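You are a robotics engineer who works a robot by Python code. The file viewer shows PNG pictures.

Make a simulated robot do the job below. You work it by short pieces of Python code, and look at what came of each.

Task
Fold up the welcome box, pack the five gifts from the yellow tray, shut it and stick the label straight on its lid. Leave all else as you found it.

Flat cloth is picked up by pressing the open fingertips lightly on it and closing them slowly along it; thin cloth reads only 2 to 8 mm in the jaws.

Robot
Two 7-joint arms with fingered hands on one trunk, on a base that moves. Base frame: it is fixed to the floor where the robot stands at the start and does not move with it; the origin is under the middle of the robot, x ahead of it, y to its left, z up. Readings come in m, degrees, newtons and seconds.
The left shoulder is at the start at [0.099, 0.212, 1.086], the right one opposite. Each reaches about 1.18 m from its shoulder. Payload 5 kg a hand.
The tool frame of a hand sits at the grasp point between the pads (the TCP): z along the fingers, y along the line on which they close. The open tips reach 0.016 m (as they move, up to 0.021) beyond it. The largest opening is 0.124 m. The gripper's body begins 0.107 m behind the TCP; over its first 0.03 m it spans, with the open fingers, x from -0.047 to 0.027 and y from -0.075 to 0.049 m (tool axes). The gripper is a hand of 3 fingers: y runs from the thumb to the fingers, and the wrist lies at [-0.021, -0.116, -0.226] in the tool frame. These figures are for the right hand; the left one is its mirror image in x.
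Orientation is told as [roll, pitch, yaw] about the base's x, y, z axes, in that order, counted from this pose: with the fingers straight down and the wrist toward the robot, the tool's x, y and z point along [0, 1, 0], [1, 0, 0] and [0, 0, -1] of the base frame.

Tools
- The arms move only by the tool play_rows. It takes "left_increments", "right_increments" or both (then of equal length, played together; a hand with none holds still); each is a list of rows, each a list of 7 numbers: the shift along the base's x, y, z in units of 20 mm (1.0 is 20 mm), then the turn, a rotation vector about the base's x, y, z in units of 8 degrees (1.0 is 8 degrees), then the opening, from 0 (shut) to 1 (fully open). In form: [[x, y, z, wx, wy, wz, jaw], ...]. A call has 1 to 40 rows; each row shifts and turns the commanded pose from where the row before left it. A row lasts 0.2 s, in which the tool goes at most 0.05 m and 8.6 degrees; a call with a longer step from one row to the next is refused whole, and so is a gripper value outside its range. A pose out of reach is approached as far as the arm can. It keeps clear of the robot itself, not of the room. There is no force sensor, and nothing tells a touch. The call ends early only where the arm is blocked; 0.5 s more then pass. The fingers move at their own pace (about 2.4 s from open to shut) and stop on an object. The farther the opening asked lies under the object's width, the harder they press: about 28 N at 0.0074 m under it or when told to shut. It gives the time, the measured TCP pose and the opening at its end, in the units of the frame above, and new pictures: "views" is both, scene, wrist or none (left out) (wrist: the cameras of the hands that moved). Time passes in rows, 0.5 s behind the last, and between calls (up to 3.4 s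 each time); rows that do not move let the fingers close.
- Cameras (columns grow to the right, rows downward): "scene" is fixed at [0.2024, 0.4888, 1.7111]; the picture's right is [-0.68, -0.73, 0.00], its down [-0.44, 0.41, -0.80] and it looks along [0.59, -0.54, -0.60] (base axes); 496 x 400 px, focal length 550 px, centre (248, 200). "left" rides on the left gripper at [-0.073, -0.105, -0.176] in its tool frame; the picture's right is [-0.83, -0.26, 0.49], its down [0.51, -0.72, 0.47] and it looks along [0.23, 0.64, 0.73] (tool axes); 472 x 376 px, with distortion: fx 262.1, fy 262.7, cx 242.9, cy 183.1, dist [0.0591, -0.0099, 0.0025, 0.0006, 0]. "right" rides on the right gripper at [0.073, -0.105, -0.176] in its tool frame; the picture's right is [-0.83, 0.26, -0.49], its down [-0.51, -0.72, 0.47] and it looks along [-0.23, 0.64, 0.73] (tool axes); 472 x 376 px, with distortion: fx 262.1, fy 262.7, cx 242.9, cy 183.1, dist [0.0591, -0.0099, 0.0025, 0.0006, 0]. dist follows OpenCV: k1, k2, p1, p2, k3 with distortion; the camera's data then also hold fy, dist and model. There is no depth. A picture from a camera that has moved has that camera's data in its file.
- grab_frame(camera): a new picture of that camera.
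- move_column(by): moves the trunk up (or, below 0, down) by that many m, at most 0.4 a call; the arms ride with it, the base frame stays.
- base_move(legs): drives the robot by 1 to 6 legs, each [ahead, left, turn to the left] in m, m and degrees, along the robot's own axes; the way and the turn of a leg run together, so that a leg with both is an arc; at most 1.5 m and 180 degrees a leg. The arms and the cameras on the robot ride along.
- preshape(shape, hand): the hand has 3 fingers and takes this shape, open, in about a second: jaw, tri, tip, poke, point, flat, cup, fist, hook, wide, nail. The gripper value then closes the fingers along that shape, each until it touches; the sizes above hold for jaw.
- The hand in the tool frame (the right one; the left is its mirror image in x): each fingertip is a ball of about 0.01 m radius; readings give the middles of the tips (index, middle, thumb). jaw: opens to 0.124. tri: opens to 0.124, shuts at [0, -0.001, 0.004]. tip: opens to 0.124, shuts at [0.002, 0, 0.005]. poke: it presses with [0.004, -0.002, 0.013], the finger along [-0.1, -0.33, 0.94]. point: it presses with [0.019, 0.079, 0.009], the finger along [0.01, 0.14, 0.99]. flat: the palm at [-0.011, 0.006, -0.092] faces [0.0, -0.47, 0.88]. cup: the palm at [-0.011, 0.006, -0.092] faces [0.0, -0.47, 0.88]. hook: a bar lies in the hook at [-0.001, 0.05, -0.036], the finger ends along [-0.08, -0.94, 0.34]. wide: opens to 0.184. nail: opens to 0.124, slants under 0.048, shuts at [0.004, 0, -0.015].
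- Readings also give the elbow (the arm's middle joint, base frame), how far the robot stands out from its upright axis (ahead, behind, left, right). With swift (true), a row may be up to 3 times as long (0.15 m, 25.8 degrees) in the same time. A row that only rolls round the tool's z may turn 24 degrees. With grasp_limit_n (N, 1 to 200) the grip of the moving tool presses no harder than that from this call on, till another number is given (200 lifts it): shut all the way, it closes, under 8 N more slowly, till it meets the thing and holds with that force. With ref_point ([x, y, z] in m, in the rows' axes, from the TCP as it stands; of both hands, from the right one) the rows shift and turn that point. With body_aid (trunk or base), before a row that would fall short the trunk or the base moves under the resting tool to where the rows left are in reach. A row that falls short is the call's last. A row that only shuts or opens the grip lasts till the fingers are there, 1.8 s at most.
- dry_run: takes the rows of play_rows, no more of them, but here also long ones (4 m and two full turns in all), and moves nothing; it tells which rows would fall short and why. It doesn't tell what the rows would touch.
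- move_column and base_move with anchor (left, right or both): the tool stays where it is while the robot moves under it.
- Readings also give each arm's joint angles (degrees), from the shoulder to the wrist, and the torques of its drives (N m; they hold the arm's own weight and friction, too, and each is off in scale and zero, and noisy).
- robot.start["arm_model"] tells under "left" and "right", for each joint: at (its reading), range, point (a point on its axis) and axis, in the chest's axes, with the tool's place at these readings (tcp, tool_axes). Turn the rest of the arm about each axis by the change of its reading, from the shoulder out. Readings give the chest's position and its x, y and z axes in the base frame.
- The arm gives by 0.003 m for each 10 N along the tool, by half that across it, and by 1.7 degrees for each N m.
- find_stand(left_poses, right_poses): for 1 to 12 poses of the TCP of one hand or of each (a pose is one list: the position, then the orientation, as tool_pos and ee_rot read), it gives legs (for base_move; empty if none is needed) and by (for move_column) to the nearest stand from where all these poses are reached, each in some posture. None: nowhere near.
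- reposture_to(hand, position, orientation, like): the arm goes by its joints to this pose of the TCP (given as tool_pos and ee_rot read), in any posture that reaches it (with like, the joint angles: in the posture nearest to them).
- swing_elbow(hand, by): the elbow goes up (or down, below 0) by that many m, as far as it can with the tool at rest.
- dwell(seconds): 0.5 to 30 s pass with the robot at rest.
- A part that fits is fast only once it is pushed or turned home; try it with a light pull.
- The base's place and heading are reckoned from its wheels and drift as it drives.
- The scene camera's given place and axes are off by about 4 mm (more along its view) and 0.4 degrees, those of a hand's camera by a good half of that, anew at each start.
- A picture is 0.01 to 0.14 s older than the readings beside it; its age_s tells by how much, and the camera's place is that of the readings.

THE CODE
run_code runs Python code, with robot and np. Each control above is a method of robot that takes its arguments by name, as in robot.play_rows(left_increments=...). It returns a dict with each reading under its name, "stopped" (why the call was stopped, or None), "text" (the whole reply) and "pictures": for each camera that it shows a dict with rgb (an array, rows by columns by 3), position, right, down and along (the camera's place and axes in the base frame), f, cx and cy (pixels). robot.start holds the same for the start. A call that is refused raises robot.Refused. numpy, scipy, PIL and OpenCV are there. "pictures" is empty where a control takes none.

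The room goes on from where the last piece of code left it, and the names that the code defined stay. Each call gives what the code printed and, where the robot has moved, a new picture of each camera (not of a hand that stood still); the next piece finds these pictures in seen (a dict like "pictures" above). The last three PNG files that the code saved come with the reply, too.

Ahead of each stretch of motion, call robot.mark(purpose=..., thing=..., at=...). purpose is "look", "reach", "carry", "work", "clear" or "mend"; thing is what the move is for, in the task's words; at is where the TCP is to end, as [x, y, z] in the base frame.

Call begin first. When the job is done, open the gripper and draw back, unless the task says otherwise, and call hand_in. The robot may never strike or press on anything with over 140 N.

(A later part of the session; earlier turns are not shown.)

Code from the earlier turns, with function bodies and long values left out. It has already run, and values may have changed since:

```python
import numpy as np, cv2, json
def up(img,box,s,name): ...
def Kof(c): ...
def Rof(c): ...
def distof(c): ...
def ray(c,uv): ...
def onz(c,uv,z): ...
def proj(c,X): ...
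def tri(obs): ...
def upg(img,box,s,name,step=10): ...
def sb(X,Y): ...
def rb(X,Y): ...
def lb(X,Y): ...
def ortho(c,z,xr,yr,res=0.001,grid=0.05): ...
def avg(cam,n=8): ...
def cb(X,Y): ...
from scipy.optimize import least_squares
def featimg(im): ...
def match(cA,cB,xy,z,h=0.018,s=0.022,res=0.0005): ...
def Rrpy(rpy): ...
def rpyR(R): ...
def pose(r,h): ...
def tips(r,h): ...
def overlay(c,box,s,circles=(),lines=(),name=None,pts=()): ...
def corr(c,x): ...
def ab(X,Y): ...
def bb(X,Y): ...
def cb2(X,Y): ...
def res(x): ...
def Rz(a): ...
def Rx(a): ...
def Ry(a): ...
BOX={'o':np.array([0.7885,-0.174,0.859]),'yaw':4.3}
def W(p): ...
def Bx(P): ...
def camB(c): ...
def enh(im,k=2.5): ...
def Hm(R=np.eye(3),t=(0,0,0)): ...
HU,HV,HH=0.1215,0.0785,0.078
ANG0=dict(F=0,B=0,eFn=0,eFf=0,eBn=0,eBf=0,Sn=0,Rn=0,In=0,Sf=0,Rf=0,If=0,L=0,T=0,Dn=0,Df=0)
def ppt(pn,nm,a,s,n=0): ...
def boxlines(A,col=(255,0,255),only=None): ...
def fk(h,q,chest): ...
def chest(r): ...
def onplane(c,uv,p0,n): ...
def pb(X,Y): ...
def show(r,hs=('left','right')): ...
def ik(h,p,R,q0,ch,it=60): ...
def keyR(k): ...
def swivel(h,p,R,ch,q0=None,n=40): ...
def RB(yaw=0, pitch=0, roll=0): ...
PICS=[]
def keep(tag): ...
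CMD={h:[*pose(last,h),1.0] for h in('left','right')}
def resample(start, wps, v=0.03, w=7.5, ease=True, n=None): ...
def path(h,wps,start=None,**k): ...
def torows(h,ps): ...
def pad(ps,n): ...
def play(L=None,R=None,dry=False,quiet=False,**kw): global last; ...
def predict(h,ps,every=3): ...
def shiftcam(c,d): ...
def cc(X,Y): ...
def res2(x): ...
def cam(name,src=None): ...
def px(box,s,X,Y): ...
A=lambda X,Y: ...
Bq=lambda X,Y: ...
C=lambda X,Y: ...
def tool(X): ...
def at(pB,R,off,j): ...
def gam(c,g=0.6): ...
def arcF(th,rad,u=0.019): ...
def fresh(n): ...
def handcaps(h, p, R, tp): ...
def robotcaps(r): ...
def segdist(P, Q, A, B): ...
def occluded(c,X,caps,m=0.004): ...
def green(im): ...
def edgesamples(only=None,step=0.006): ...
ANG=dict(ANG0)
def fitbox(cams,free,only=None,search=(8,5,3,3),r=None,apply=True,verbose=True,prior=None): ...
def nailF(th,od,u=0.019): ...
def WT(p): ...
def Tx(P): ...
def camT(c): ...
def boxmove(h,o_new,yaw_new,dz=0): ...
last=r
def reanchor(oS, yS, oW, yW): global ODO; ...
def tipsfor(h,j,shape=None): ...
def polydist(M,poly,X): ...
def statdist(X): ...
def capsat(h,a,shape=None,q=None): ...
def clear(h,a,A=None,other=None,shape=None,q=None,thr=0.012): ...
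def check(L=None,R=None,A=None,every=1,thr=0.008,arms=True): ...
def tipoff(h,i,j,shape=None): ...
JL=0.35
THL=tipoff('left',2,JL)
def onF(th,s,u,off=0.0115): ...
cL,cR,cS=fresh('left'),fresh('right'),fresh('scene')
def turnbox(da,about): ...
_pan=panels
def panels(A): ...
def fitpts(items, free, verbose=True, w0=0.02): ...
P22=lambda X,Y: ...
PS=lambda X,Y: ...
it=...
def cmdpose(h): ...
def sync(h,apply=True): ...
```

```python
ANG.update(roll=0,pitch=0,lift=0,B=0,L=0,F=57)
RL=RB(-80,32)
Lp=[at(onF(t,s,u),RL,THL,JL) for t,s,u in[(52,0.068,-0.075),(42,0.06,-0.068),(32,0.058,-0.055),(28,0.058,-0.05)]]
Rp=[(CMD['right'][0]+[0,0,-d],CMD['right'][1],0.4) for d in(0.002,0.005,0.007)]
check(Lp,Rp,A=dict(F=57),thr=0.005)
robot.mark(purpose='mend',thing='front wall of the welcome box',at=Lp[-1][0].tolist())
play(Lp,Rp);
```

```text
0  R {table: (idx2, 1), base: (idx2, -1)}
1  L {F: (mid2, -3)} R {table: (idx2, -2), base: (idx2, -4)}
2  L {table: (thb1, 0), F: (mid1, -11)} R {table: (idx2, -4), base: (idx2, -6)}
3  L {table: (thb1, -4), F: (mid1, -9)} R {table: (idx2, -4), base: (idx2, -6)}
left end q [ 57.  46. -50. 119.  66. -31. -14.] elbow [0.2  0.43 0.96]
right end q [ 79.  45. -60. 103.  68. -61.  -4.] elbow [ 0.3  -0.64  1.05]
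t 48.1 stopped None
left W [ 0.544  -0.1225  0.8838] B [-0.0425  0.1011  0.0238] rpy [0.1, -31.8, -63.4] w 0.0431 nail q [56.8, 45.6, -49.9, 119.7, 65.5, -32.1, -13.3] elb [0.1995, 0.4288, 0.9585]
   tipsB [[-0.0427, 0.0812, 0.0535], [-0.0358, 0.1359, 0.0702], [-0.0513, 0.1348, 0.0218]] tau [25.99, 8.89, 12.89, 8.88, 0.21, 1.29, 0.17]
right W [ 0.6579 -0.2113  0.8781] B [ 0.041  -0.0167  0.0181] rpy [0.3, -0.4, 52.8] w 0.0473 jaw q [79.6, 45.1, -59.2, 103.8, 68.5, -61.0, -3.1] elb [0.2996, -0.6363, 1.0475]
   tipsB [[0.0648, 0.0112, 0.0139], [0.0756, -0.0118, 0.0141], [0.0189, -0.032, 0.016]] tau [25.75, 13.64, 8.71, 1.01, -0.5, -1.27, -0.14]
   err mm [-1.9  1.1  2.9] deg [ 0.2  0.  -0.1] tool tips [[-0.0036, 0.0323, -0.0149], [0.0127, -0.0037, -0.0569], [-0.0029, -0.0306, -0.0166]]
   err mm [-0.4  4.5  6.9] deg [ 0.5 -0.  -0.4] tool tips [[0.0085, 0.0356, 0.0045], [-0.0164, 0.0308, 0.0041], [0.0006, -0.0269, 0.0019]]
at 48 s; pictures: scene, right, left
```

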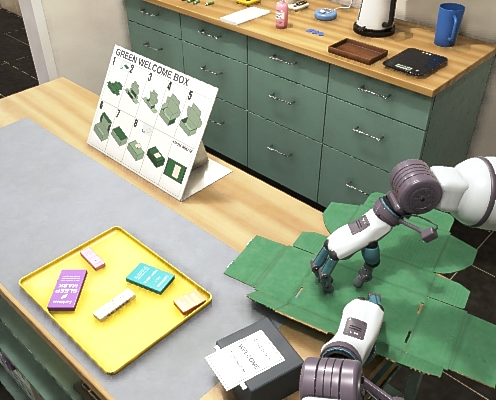

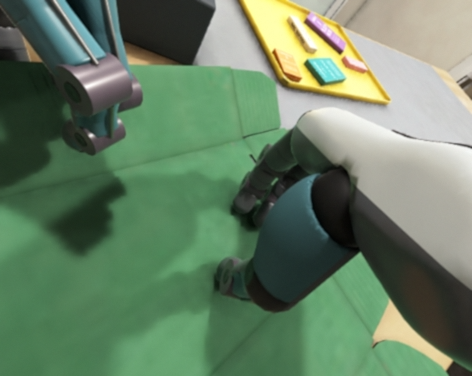

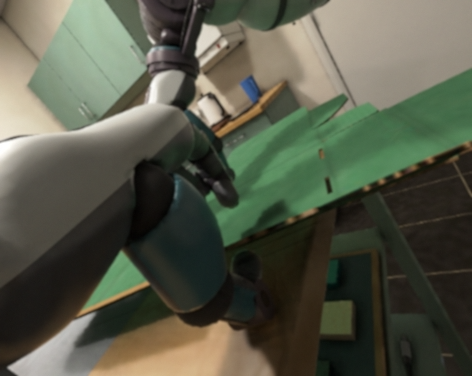

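```python
cL,cR,cS=fresh('left'),fresh('right'),fresh('scene');ANG['F']=38
fitbox([cS,cR,cL],['x','y','yaw','F'],search=(12,8,5,3));fitbox([cS,cR,cL],['x','y','yaw','F','eFf','eFn','Sn','L'],search=(4,3));print(Tx(BOX['o']),BOX['yaw'],Bx(tips(last,'right')),Bx(tips(last,'left')))
p,R=pose(last,'left');print(clear('left',(p,R,JL),thr=0.015))
def views(cs=None,g=0.7):
    cs=cs or (cR,cL,cS)
    overlay(gam(cs[0],g),(0,0,472,376),2.2,lines=boxlines(ANG),name='a.png');overlay(gam(cs[1],g),(0,0,472,376),2.2,lines=boxlines(ANG),name='b.png');overlay(cs[2],(190,170,496,400),4,lines=boxlines(ANG),name='c.png')
views()
```

```text
fit {'x': (1.4, 0.2), 'y': (-0.4, 0.2), 'yaw': (0.4, 0.1), 'F': (33.3, 0.2)} n [324, 61, 164] med 0.75
fit {'x': (-0.1, 0.2), 'y': (-0.0, 0.2), 'yaw': (0.0, 0.1), 'F': (33.0, 0.3), 'eFf': (0.8, 0.5), 'eFn': (3.2, 0.3), 'Sn': (-1.4, 0.2), 'L': (0.3, 0.1)} n [329, 63, 160] med 0.73
[-0.1729582  -0.02424083  0.        ] 17.11900274385738 [[ 0.06376421  0.0115067   0.01389321]
 [ 0.07438834 -0.01152116  0.01412931]
 [ 0.01759935 -0.03138528  0.01601542]] [[-0.04326813  0.08226152  0.05347871]
 [-0.035951    0.13695717  0.07022792]
 [-0.05153395  0.13598858  0.02177905]]
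{'table': ('thb1', -1), 'F': ('thb2', 4)}
at 48 s; pictures: a.png, b.png, c.png
```

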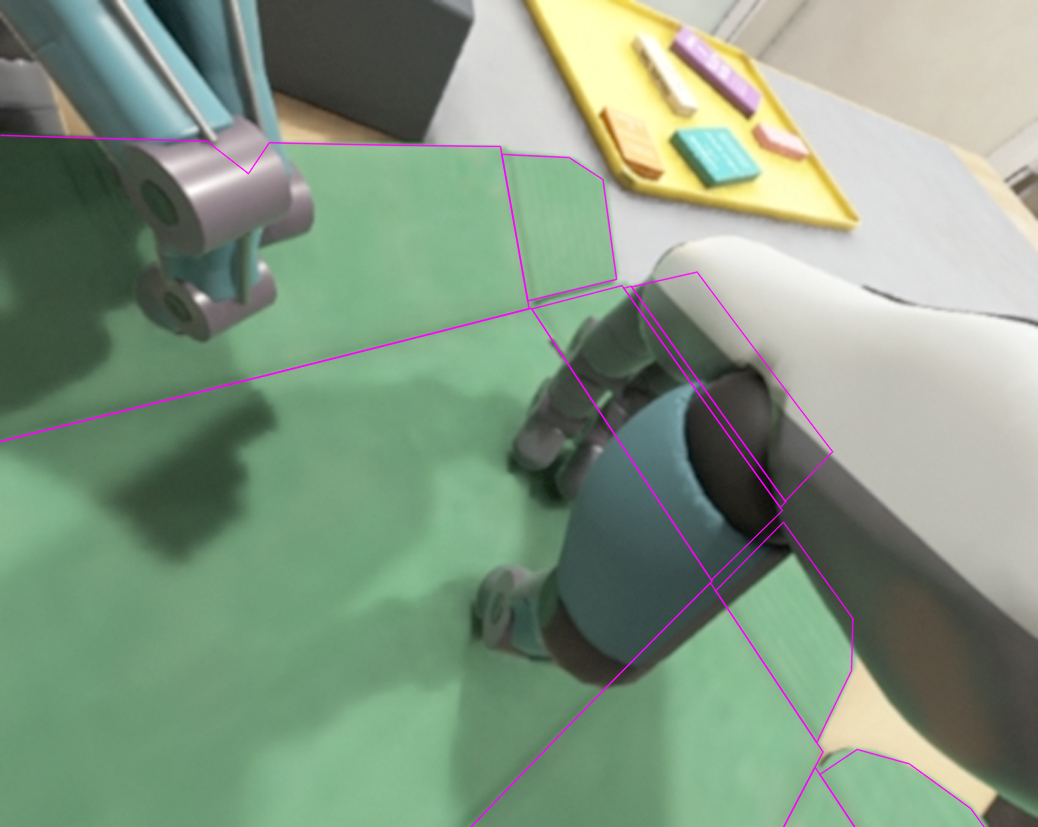

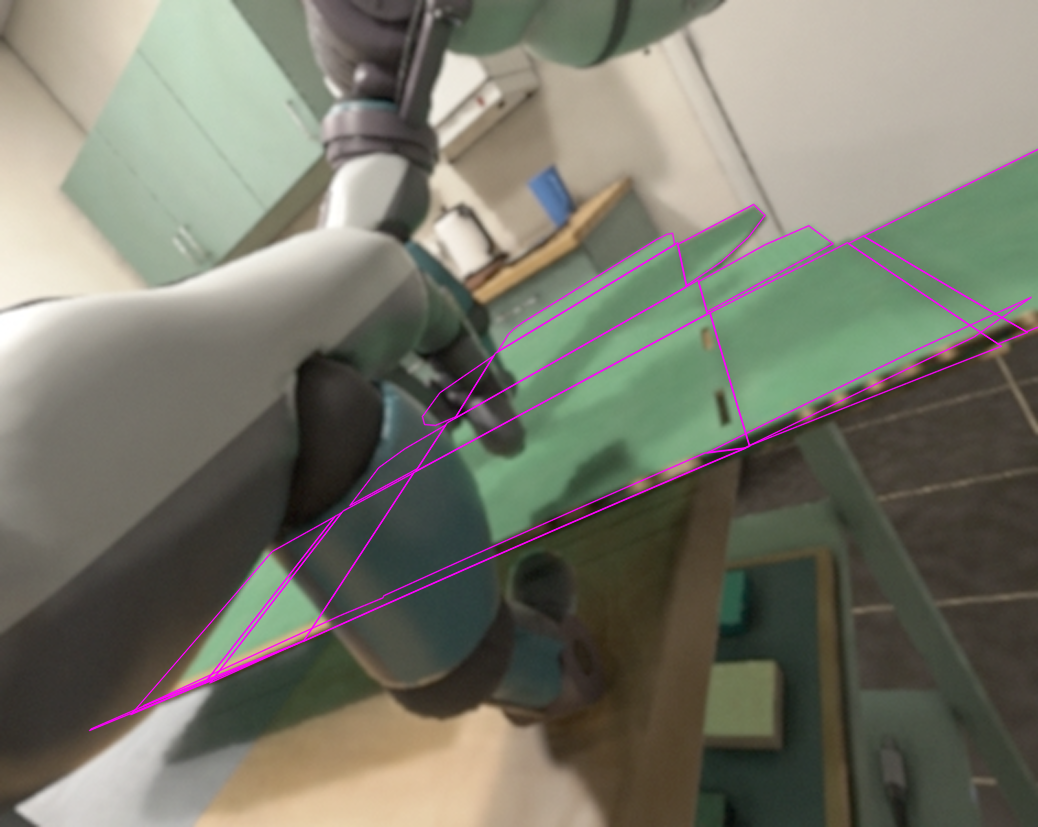

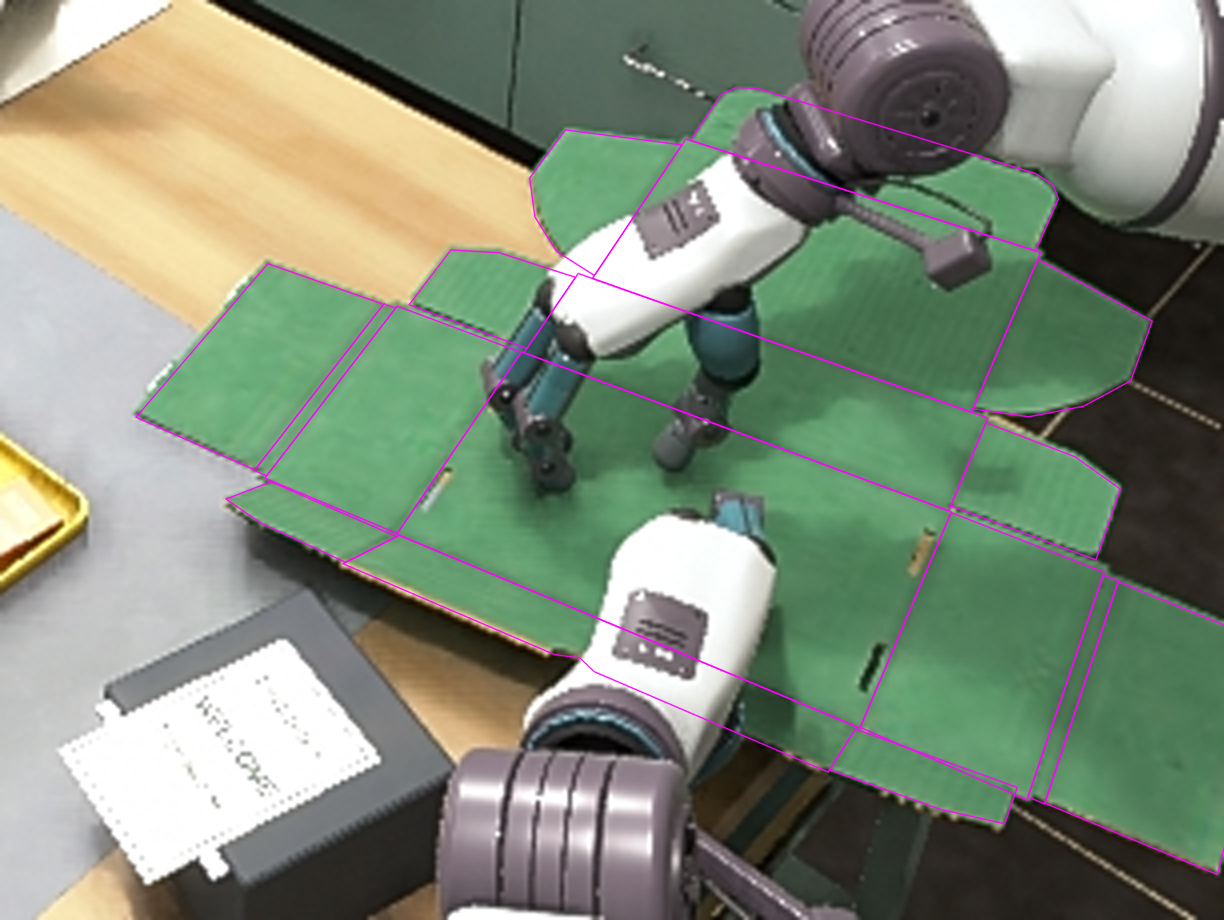

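```python
ths=[38,50,64,78,92,105,116,125]
def RLf(t): return RB(-84,np.interp(t,[30,125],[30,24]))
Lp=[at(onF(t,0.06,-0.048),RLf(t),THL,JL) for t in ths]
check(Lp,None,A=[dict(F=t) for t in ths],thr=0.02)
```

```text
0  L {table: (thb1, 8), F: (thb2, 0)} R {table: (idx2, -4), base: (idx2, -6)}
1  L {table: (thb1, 19), F: (thb2, 0)} R {table: (idx2, -4), base: (idx2, -6)}
2  L {F: (thb2, 0)} R {table: (idx2, -4), base: (idx2, -6)}
3  L {F: (thb2, 0)} R {table: (idx2, -4), base: (idx2, -6)}
4  L {F: (thb2, 0)} R {table: (idx2, -4), base: (idx2, -6)}
5  L {F: (thb2, 0)} R {table: (idx2, -4), base: (idx2, -6)}
6  L {F: (thb2, 0)} R {table: (idx2, -4), base: (idx2, -6), F: (idx0, 13)}
7  L {F: (thb2, 0)} R {table: (idx2, -4), base: (idx2, -6), F: (idx0, 2)}
left end q [ 68.  34. -55. 115.  61. -47.  -6.] elbow [0.29 0.35 0.96]
right end q [ 79.  45. -60. 103.  68. -61.  -4.] elbow [ 0.3  -0.63  1.05]
at 48 s; pictures: none, as the robot has not moved
```

```python
ths=[38,50,64,78,92,105,116,123]
Lp=[at(onF(t,0.06,-0.048),RLf(t),THL,JL) for t in ths]
robot.mark(purpose='work',thing='front wall of the welcome box (fold up)',at=Lp[-1][0].tolist())
play(Lp);ANG['F']=120
def look(free=('x','y','yaw','F'),search=(10,6,4,3),which='SRL',only=None):
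    global cL,cR,cS
    cL,cR,cS=fresh('left'),fresh('right'),fresh('scene')
    if free: fitbox([c for k,c in zip('SRL',(cS,cR,cL)) if k in which],list(free),search=search,only=only)
    print('T',Tx(BOX['o']).round(4),round(BOX['yaw'],1),'L',Bx(tips(last,'left')).round(3).tolist(),'R',Bx(tips(last,'right')).round(3).tolist());views()
look()
```

```text
t 50.2 stopped None
left W [ 0.5678 -0.2008  0.9169] B [-0.0432  0.0204  0.0569] rpy [0.3, -23.9, -66.9] w 0.043 nail q [68.1, 34.7, -54.1, 115.3, 61.0, -47.2, -5.7] elb [0.2854, 0.3541, 0.9583]
   tipsB [[-0.0444, -0.0034, 0.0836], [-0.0336, 0.048, 0.1075], [-0.0491, 0.056, 0.0593]] tau [33.22, -0.42, 13.2, 9.6, 0.48, 2.43, 0.26]
   err mm [-2.   0.5  1.6] deg [ 0.3 -0.2  0.1] tool tips [[-0.0036, 0.0323, -0.0149], [0.0127, -0.0037, -0.0569], [-0.002, -0.032, -0.0168]]
fit {'x': (-0.7, 0.3), 'y': (-5.5, 0.2), 'yaw': (2.0, 0.1), 'F': (118.5, 0.5)} n [320, 39, 184] med 0.74
T [-0.1741 -0.0297  0.    ] 19.1 L [[-0.042, 0.003, 0.084], [-0.029, 0.054, 0.107], [-0.045, 0.063, 0.059]] R [[0.064, 0.008, 0.014], [0.079, -0.01, 0.015], [0.016, -0.035, 0.015]]
at 50 s; pictures: scene, left, a.png, b.png, c.png
```

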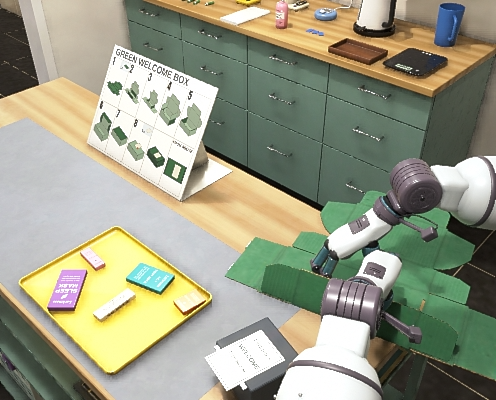

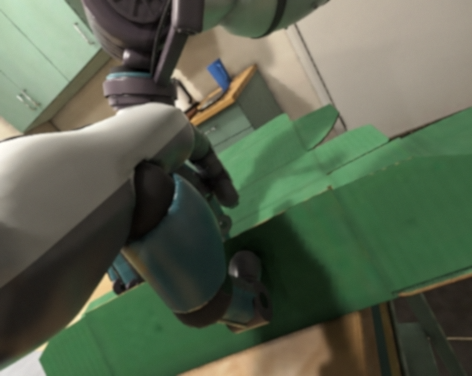

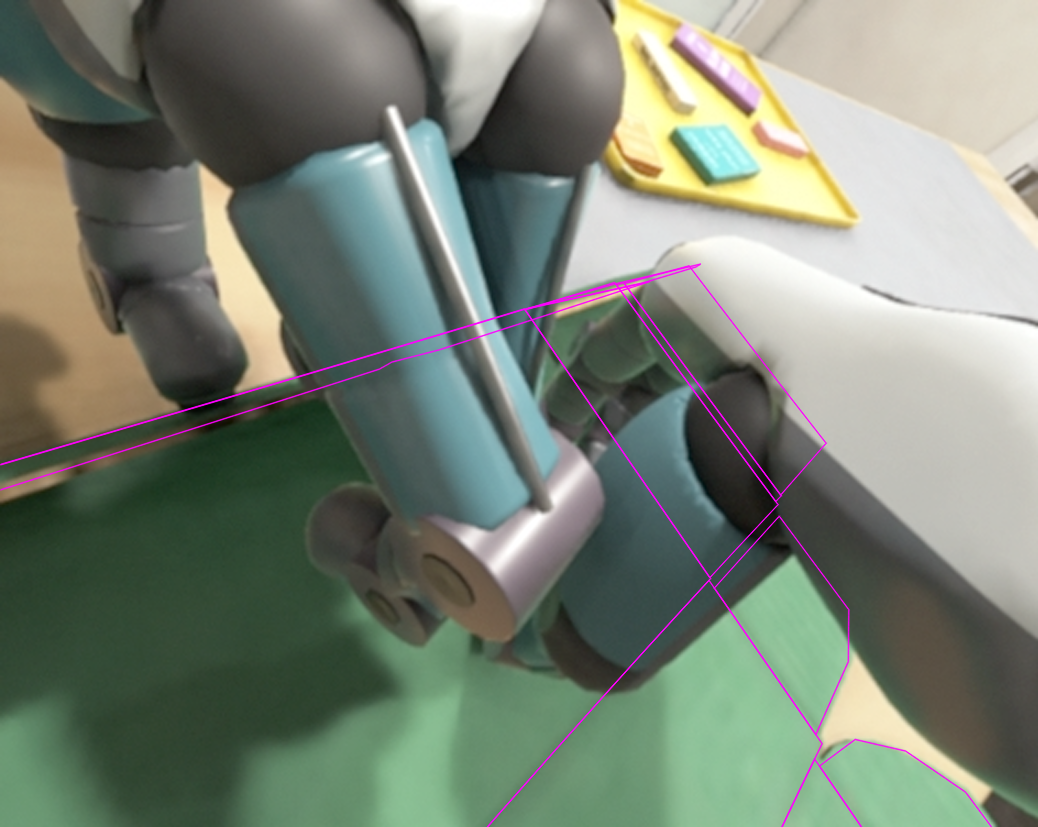

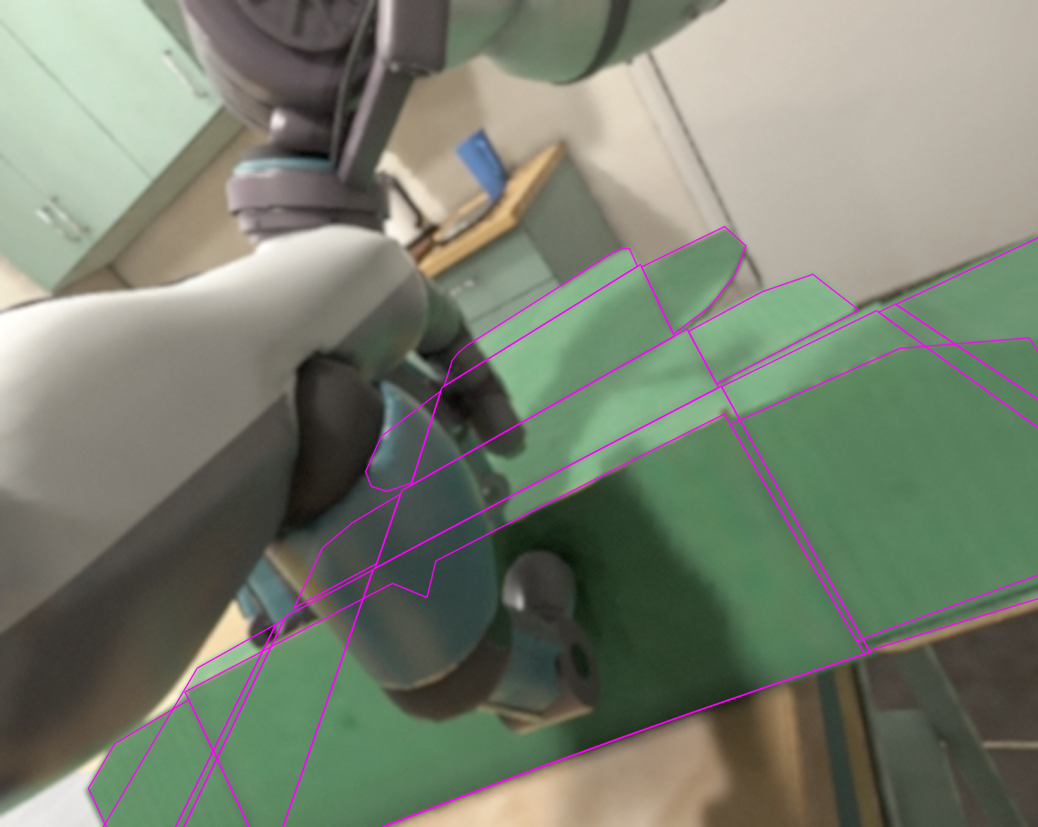

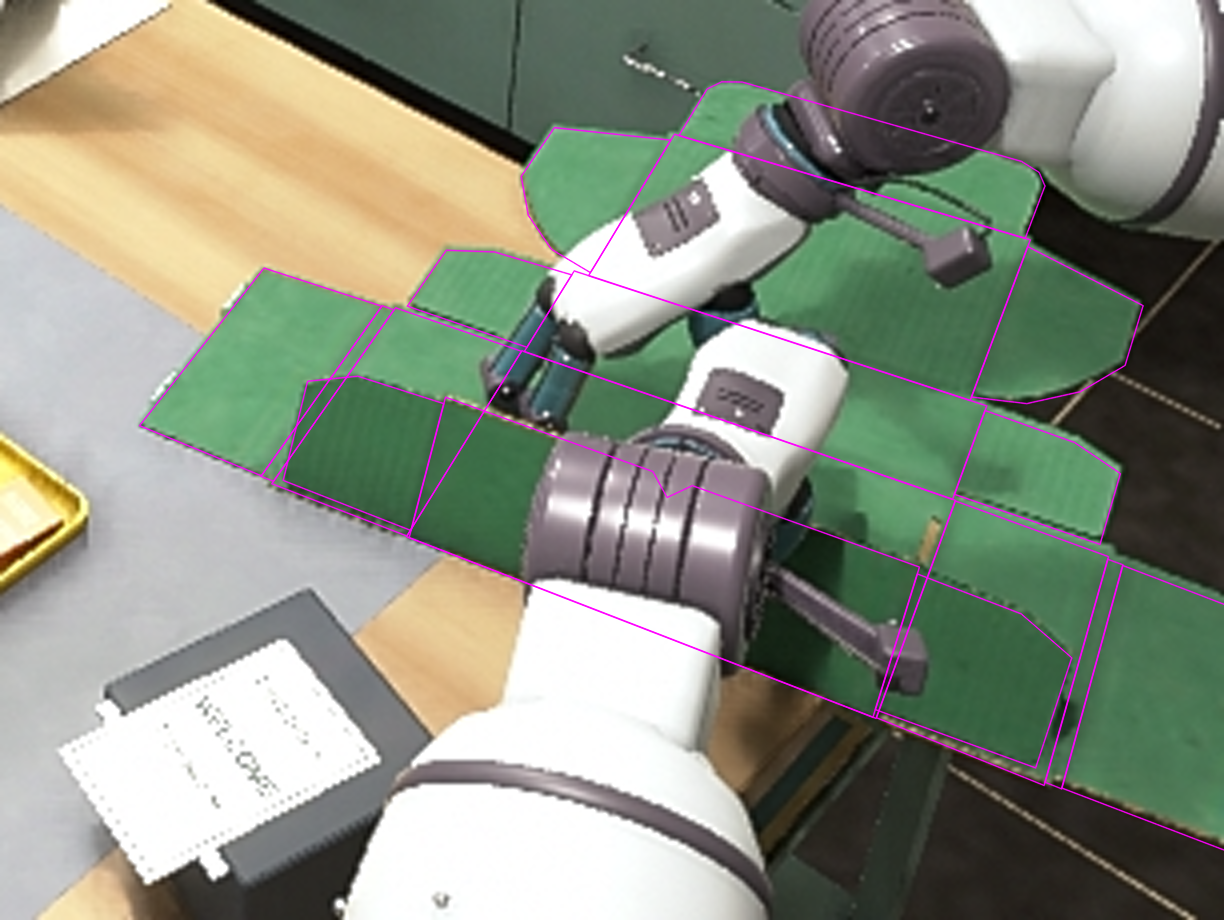

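```python
Lp=[at(onF(t,0.058,u),RB(-84,24),THL,JL) for t,u in[(108,-0.046),(95,-0.048),(82,-0.055),(72,-0.065)]]
robot.mark(purpose='clear',thing='front wall of the welcome box',at=Lp[-1][0].tolist())
play(Lp);ANG['F']=85
look(search=(14,10,6,4,3))
```

```text
t 52.2 stopped None
left W [ 0.5366 -0.1633  0.9109] B [-0.0572  0.0724  0.0509] rpy [-0.2, -24.0, -65.2] w 0.0426 nail q [64.0, 40.1, -52.3, 121.0, 59.5, -45.7, -3.5] elb [0.2514, 0.3901, 0.9599]
   tipsB [[-0.0584, 0.0488, 0.0777], [-0.047, 0.1001, 0.1013], [-0.0639, 0.108, 0.0529]] tau [29.17, 4.55, 12.69, 9.58, 0.37, 1.84, 0.25]
   err mm [0.8 1.6 0.6] deg [-0.1  0.2 -0.4] tool tips [[-0.0036, 0.0323, -0.0149], [0.0127, -0.0037, -0.0569], [-0.0031, -0.0321, -0.0165]]
fit {'x': (0.4, 0.2), 'y': (-0.1, 0.2), 'yaw': (-0.1, 0.0), 'F': (74.2, 0.2)} n [321, 51, 239] med 0.51
T [-0.1738 -0.0298  0.    ] 19.0 L [[-0.059, 0.049, 0.078], [-0.047, 0.1, 0.101], [-0.064, 0.108, 0.053]] R [[0.063, 0.007, 0.013], [0.079, -0.01, 0.015], [0.015, -0.035, 0.015]]
at 52 s; pictures: scene, left, a.png, b.png, c.png
```

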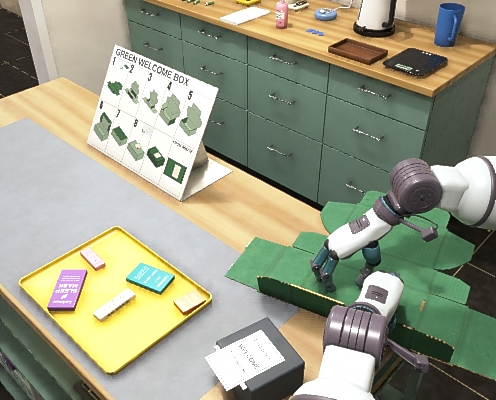

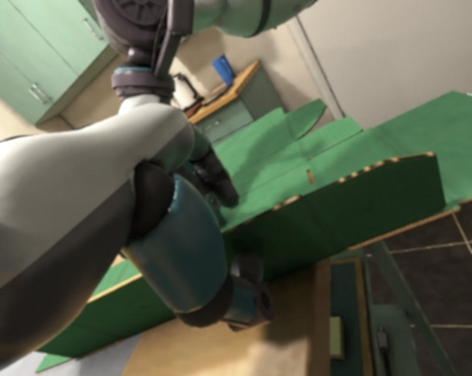

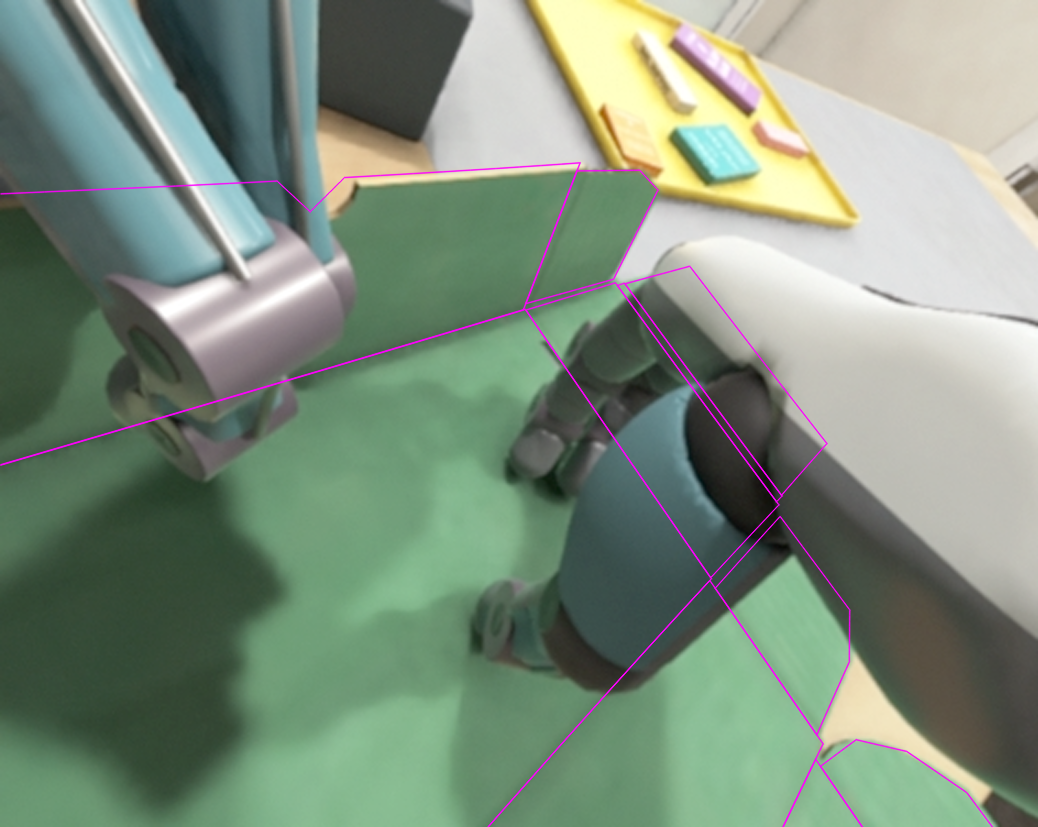

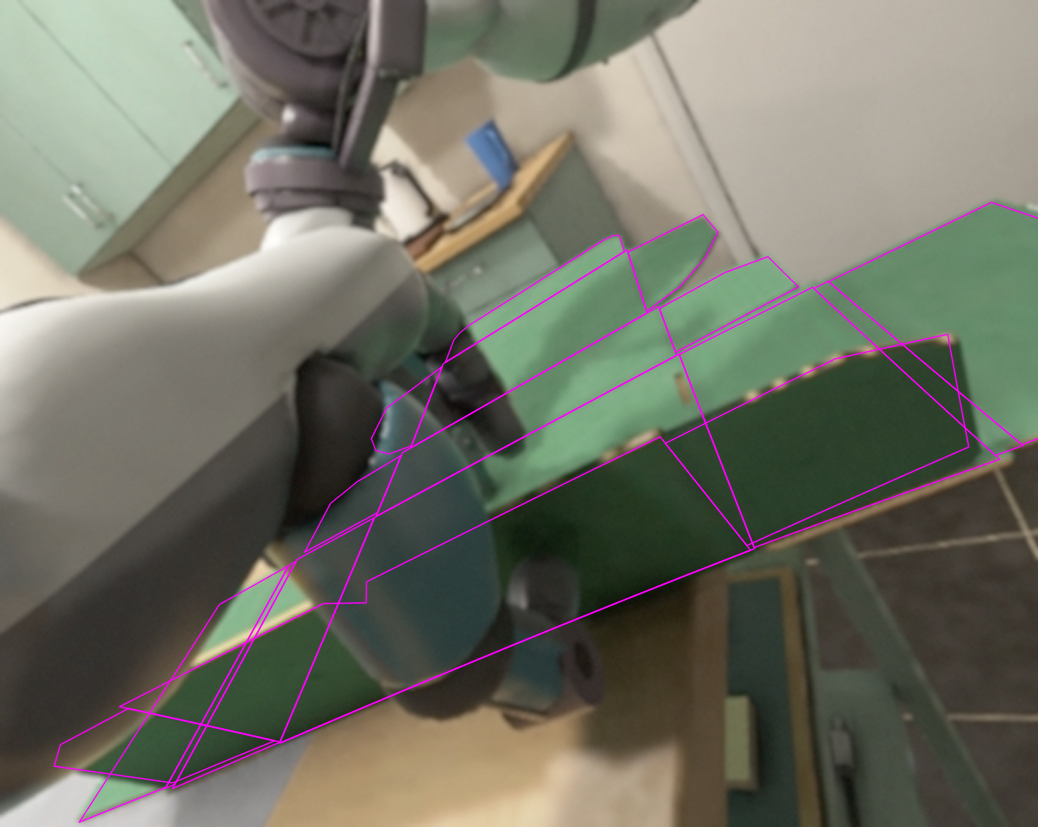

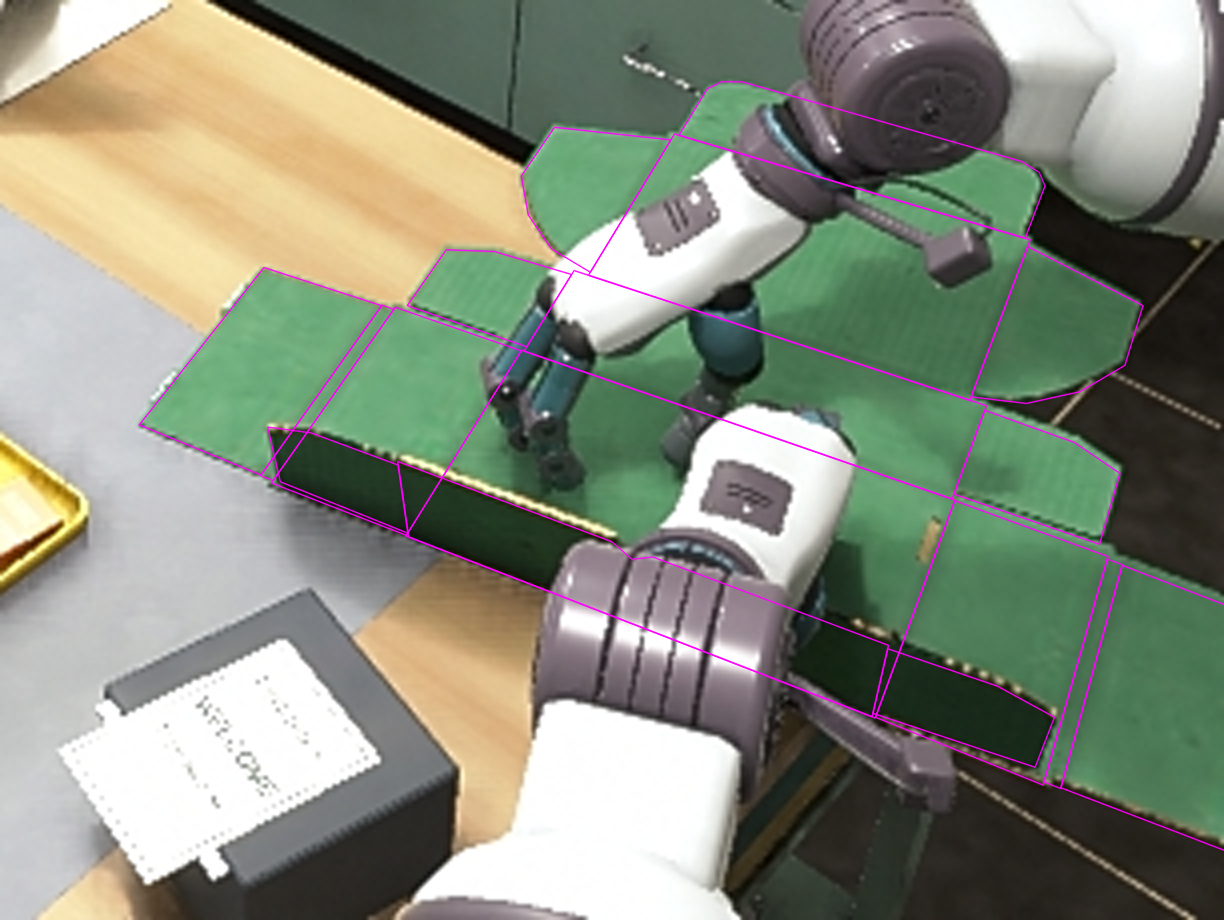

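```python
ANG['F']=76
Rr_=CMD['right'][1]
Rp=[(W([0.04,-0.022,0.024]),Rr_,0.4),(W([0.036,-0.038,0.026]),Rr_,0.4),(W([0.035,-0.046,0.021]),Rr_,0.4),(W([0.035,-0.046,0.015]),Rr_,0.4),(W([0.035,-0.046,0.0105]),Rr_,0.4)]
ths=[72,72,73,76,88,103,117,129,137,140]
us=np.interp(range(10),[0,3],[-0.058,-0.04])
Lp=[at(onF(t,0.06,u),RB(-86,np.interp(t,[76,140],[24,16])),THL,JL) for t,u in zip(ths,us)]
check(Lp,Rp,A=[dict(F=max(t,76)) for t in ths],thr=0.015)
```

```text
0  L {F: (thb2, 4)} R {table: (idx2, 9), base: (idx2, 7)}
1  L {F: (thb2, 4)} R {table: (idx2, 11), base: (idx2, 9)}
2  L {F: (thb2, 3)} R {table: (idx2, 6), base: (idx2, 4), B: (thb2, 10)}
3  L {F: (thb2, 0)} R {table: (idx2, 0), base: (idx2, -2), B: (thb2, 5)}
4  L {F: (thb2, 0)} R {table: (idx2, -4), base: (idx2, -6), B: (thb2, 3)}
5  L {F: (thb2, 0)} R {table: (idx2, -4), base: (idx2, -6), B: (thb2, 3)}
6  L {F: (thb2, 0)} R {table: (idx2, -4), base: (idx2, -6), B: (thb2, 3)}
7  L {F: (thb2, 0)} R {table: (idx2, -4), base: (idx2, -6), B: (thb2, 3)}
8  L {F: (thb2, 0)} R {table: (idx2, -4), base: (idx2, -6), B: (thb2, 3)}
9  L {F: (thb2, 0), hand: (idx0, 14)} R {table: (idx2, -4), base: (idx2, -6), F: (idx0, 13), B: (thb2, 3), hand: (thb0, 14)}
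left end q [ 73.  30. -57. 111.  59. -55.  -3.] elbow [0.32 0.32 0.97]
right end q [ 79.  47. -59. 102.  71. -60.  -7.] elbow [ 0.29 -0.65  1.06]
at 52 s; pictures: none, as the robot has not moved
```

```python
robot.mark(purpose='work',thing='front wall of the welcome box (set the crease)',at=Lp[-1][0].tolist())
play(Lp,Rp);ANG['F']=135
look(search=(12,8,5,3))
```

```text
t 54.6 stopped None
left W [ 0.5791 -0.2186  0.9039] B [-0.0355  0.0064  0.0439] rpy [-0.1, -15.9, -67.0] w 0.0441 nail q [72.9, 30.4, -57.5, 111.0, 59.7, -55.0, -2.8] elb [0.3234, 0.3205, 0.9715]
   tipsB [[-0.0372, -0.0207, 0.0671], [-0.024, 0.0264, 0.0976], [-0.0418, 0.042, 0.0519]] tau [32.23, -6.1, 10.29, 8.23, 0.37, 2.46, 0.29]
right W [ 0.6626 -0.2449  0.8785] B [ 0.0349 -0.0456  0.0185] rpy [0.0, -0.1, 52.8] w 0.0487 jaw q [79.1, 47.2, -58.0, 102.7, 70.9, -60.9, -6.6] elb [0.2874, -0.6488, 1.059]
   tipsB [[0.057, -0.02, 0.0133], [0.0723, -0.0402, 0.0153], [0.0049, -0.0656, 0.0143]] tau [23.66, 10.22, 7.4, 3.41, 0.61, -0.33, 0.05]
   err mm [-1.4  1.9  2.9] deg [ 0.1  0.1 -0. ] tool tips [[-0.0036, 0.0323, -0.0149], [0.0127, -0.0037, -0.0569], [-0.0039, -0.0324, -0.0175]]
   err mm [-0.2  0.3  8. ] deg [ 0.1 -0.1 -0.4] tool tips [[0.009, 0.0326, 0.0053], [-0.0163, 0.0341, 0.0033], [0.0001, -0.0361, 0.0041]]
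fit {'x': (-1.1, 0.3), 'y': (-1.3, 0.1), 'yaw': (0.4, 0.1), 'F': (138.6, 0.3)} n [293, 37, 145] med 0.75
T [-0.175 -0.031  0.   ] 19.4 L [[-0.036, -0.02, 0.067], [-0.022, 0.027, 0.098], [-0.04, 0.043, 0.052]] R [[0.058, -0.02, 0.013], [0.074, -0.04, 0.015], [0.006, -0.065, 0.014]]
at 55 s; pictures: scene, right, left, a.png, b.png, c.png
```

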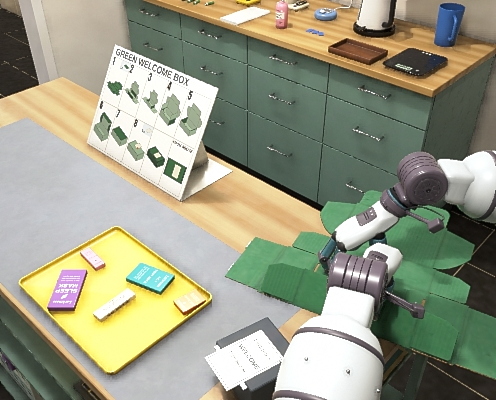

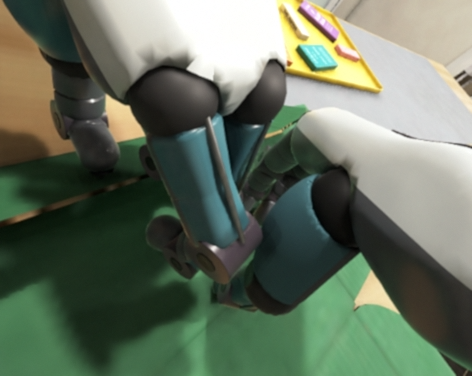

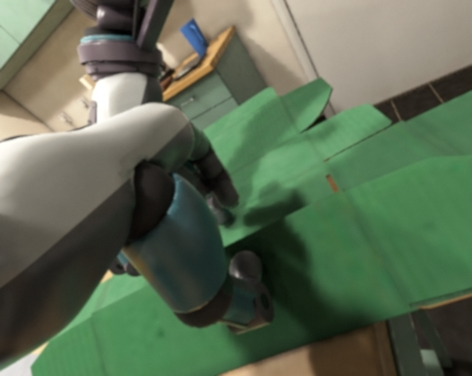

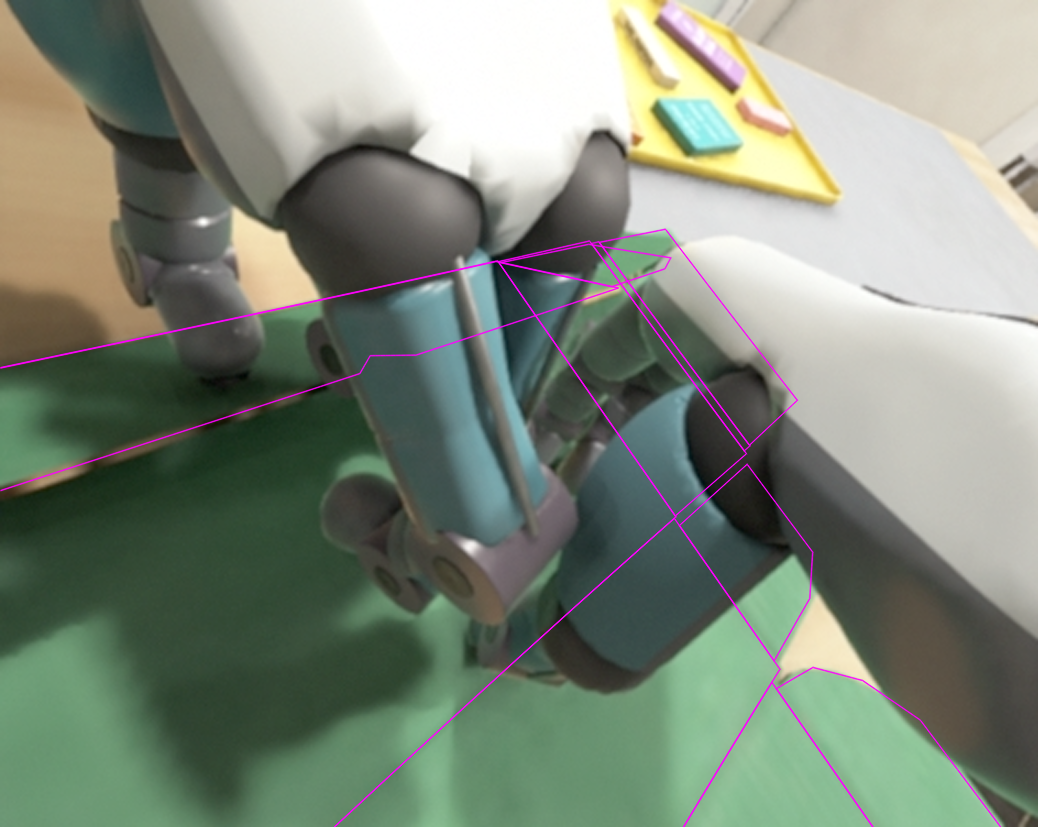

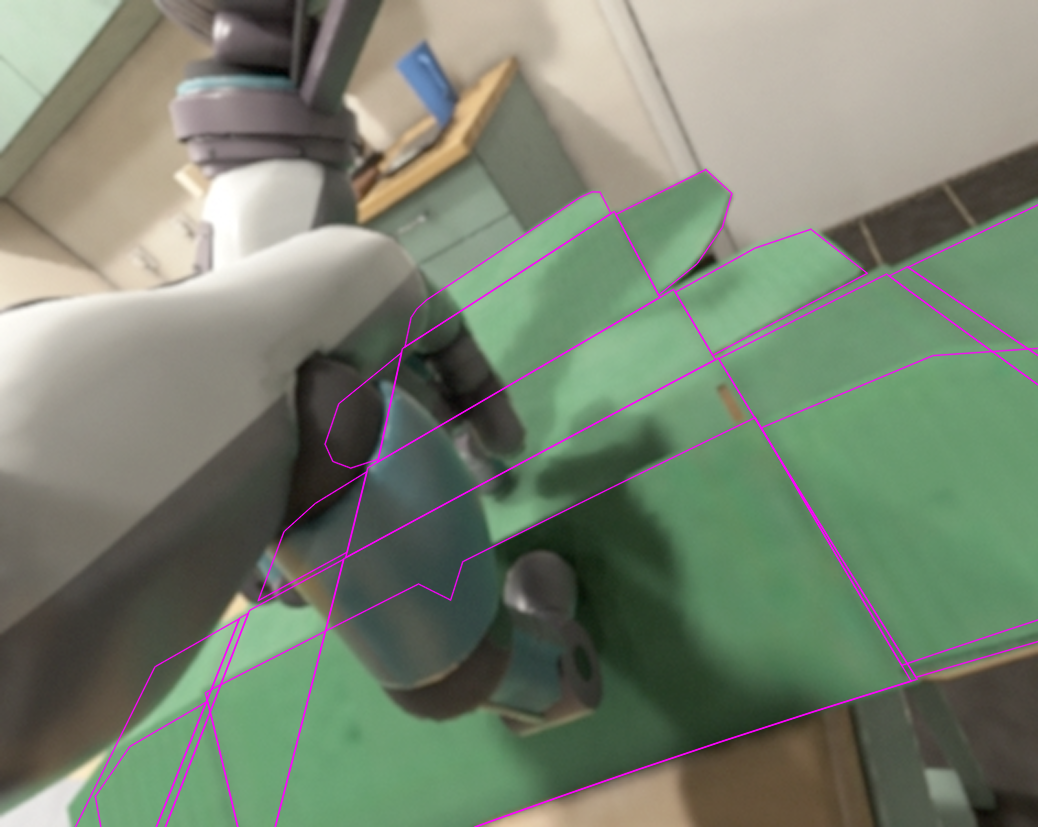

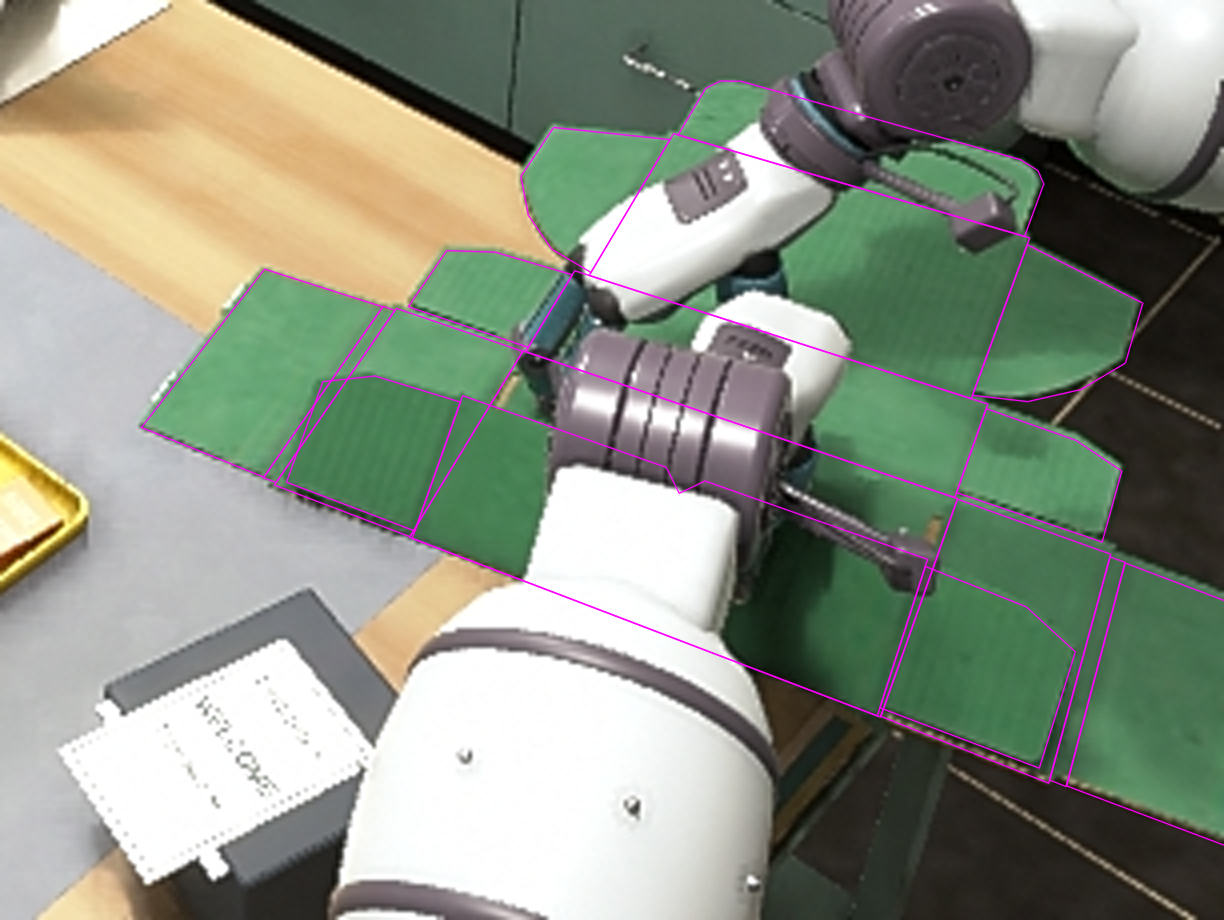

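```python
IXL=tipoff('left',0,1.0);RE=RB(-90,-20)
w1=at(onF(115,0.062,-0.042),RB(-86,16),THL,JL);w2=at(onF(92,0.066,-0.05,0.013),RB(-87,14),THL,JL)
w3=at([-0.085,0.06,0.103],RB(-88,2),tipoff('left',0,0.6),0.6);w4=at([-0.16,0.1,0.1],RB(-90,-17),IXL,1.0);w5=at([-0.175,0.103,0.055],RE,IXL,1.0)
Lp=path('left',[w1,w2,w3,w4,w5],v=0.028)
check(Lp,None,A=lambda i:dict(F=[135,118,100][i] if i<3 else 90),thr=0.01)
def earpt(nm,phi,r=0.056,w=0.05,off=0.0105):
    su=1 if nm[2]=='f' else -1;sv=1 if nm[1]=='F' else -1;f=np.radians(phi)
    return [su*(0.12+r*np.cos(f)+off*np.sin(f)),sv*(HV-r*np.sin(f)+off*np.cos(f)),w]
phs=[0,22,44,66,88,110,130,146,152]
Lq=[at(earpt('eFn',p),RE,IXL,1.0) for p in phs]
check(Lq,None,A=[dict(F=90,eFn=p) for p in phs],thr=0.012)
Lq=[at(earpt('eFf',p),RE,IXL,1.0) for p in phs]
check(Lq,None,A=[dict(F=90,eFn=95,eFf=p) for p in phs],thr=0.012)
```

```text
0  L {F: (thb2, 9)} R {table: (idx2, -4), base: (idx2, -6), B: (thb2, 3)}
1  R {table: (idx2, -4), base: (idx2, -6), B: (thb2, 3)}
2  R {table: (idx2, -4), base: (idx2, -6), B: (thb2, 3)}
3  R {table: (idx2, -4), base: (idx2, -6), B: (thb2, 3)}
4  R {table: (idx2, -4), base: (idx2, -6), B: (thb2, 3)}
5  R {table: (idx2, -4), base: (idx2, -6), B: (thb2, 3)}
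6  R {table: (idx2, -4), base: (idx2, -6), B: (thb2, 3)}
7  R {table: (idx2, -4), base: (idx2, -6), B: (thb2, 3)}
8  R {table: (idx2, -4), base: (idx2, -6), B: (thb2, 3)}
9  L {eFn: (idx1, 9)} R {table: (idx2, -4), base: (idx2, -6), B: (thb2, 3)}
10  L {eFn: (idx1, 5)} R {table: (idx2, -4), base: (idx2, -6), B: (thb2, 3)}
left end q [ 86.  33. -66. 131.  68. -94.  17.] elbow [0.36 0.34 1.05]
right end q [ 79.  47. -58. 102.  71. -60.  -8.] elbow [ 0.28 -0.65  1.06]
0  L {eFn: (idx1, -11)} R {table: (idx2, -4), base: (idx2, -6), B: (thb2, 3)}
1  L {eFn: (idx1, -11)} R {table: (idx2, -4), base: (idx2, -6), B: (thb2, 3)}
2  L {eFn: (idx1, -8)} R {table: (idx2, -4), base: (idx2, -6), B: (thb2, 3)}
3  L {eFn: (idx1, -4)} R {table: (idx2, -4), base: (idx2, -6), B: (thb2, 3)}
4  L {eFn: (idx2, -1)} R {table: (idx2, -4), base: (idx2, -6), B: (thb2, 3)}
5  L {eFn: (idx2, -1)} R {table: (idx2, -4), base: (idx2, -6), B: (thb2, 3)}
6  L {eFn: (idx2, -1)} R {table: (idx2, -4), base: (idx2, -6), B: (thb2, 3)}
7  L {eFn: (idx2, 0)} R {table: (idx2, -4), base: (idx2, -6), B: (thb2, 3)}
8  L {eFn: (idx2, -1)} R {table: (idx2, -4), base: (idx2, -6), B: (thb2, 3)}
left end q [ 88.  28. -65. 114.  69. -92.   6.] elbow [0.39 0.3  1.06]
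right end q [ 79.  47. -58. 102.  71. -60.  -8.] elbow [ 0.28 -0.65  1.06]
0  L {eFf: (idx1, -11)} R {table: (idx2, -4), base: (idx2, -6), B: (thb2, 3)}
1  L {eFf: (idx1, -12)} R {table: (idx2, -4), base: (idx2, -6), B: (thb2, 3)}
2  L {eFf: (idx1, -11)} R {table: (idx2, -4), base: (idx2, -6), B: (thb2, 3)}
3  L {eFf: (idx1, -7)} R {table: (idx2, -4), base: (idx2, -6), B: (thb2, 3)}
4  L {eFf: (idx1, -3)} R {table: (idx2, -4), base: (idx2, -6), B: (thb2, 3)}
5  L {eFf: (idx2, -1)} R {table: (idx2, -4), base: (idx2, -6), B: (thb2, 3), eFf: (idx0, 11)}
6  L {eFf: (idx2, 0), hand: (idx0, 4)} R {table: (idx2, -4), base: (idx2, -6), B: (thb2, 3), hand: (idx0, 4)}
7  L {eFf: (idx2, 0), hand: (idx0, 7)} R {table: (idx2, -4), base: (idx2, -6), B: (thb2, 3), hand: (idx0, 7)}
8  L {eFf: (idx2, -1), hand: (idx0, 11)} R {table: (idx2, -4), base: (idx2, -6), B: (thb2, 3), hand: (idx0, 11)}
left end q [ 94.  28. -66.  93.  74. -87. -12.] elbow [0.41 0.3  1.1 ]
right end q [ 79.  47. -58. 102.  71. -60.  -8.] elbow [ 0.28 -0.65  1.06]
at 55 s; pictures: none, as the robot has not moved
```

```python
def skel(c,r,h,box,s,name=None):
    p,R=pose(r,h);caps=handcaps(h,p,R,r[h+'_fingertips'])
    return overlay(c,box,s,[(k[1],k[2]) for k in caps if k[3][:3] in('idx','mid','thb','cam','wri','fla')]+[(k[0],k[2]) for k in caps if k[3][-1]=='0'],[(k[0],k[1],(255,255,0)) for k in caps],name)
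_,pc,rr=PICS[0];skel(cam('scene',pc),rr,'right',(265,100,430,270),6,'a.png')
_,pc,rr=PICS[1];skel(gam(cam('left',pc)),rr,'right',(180,0,340,150),6.5,'b.png');skel(gam(cam('right',pc)),rr,'left',(150,0,290,100),7,'c.png');
```

```text
at 55 s; pictures: a.png, b.png, c.png
```

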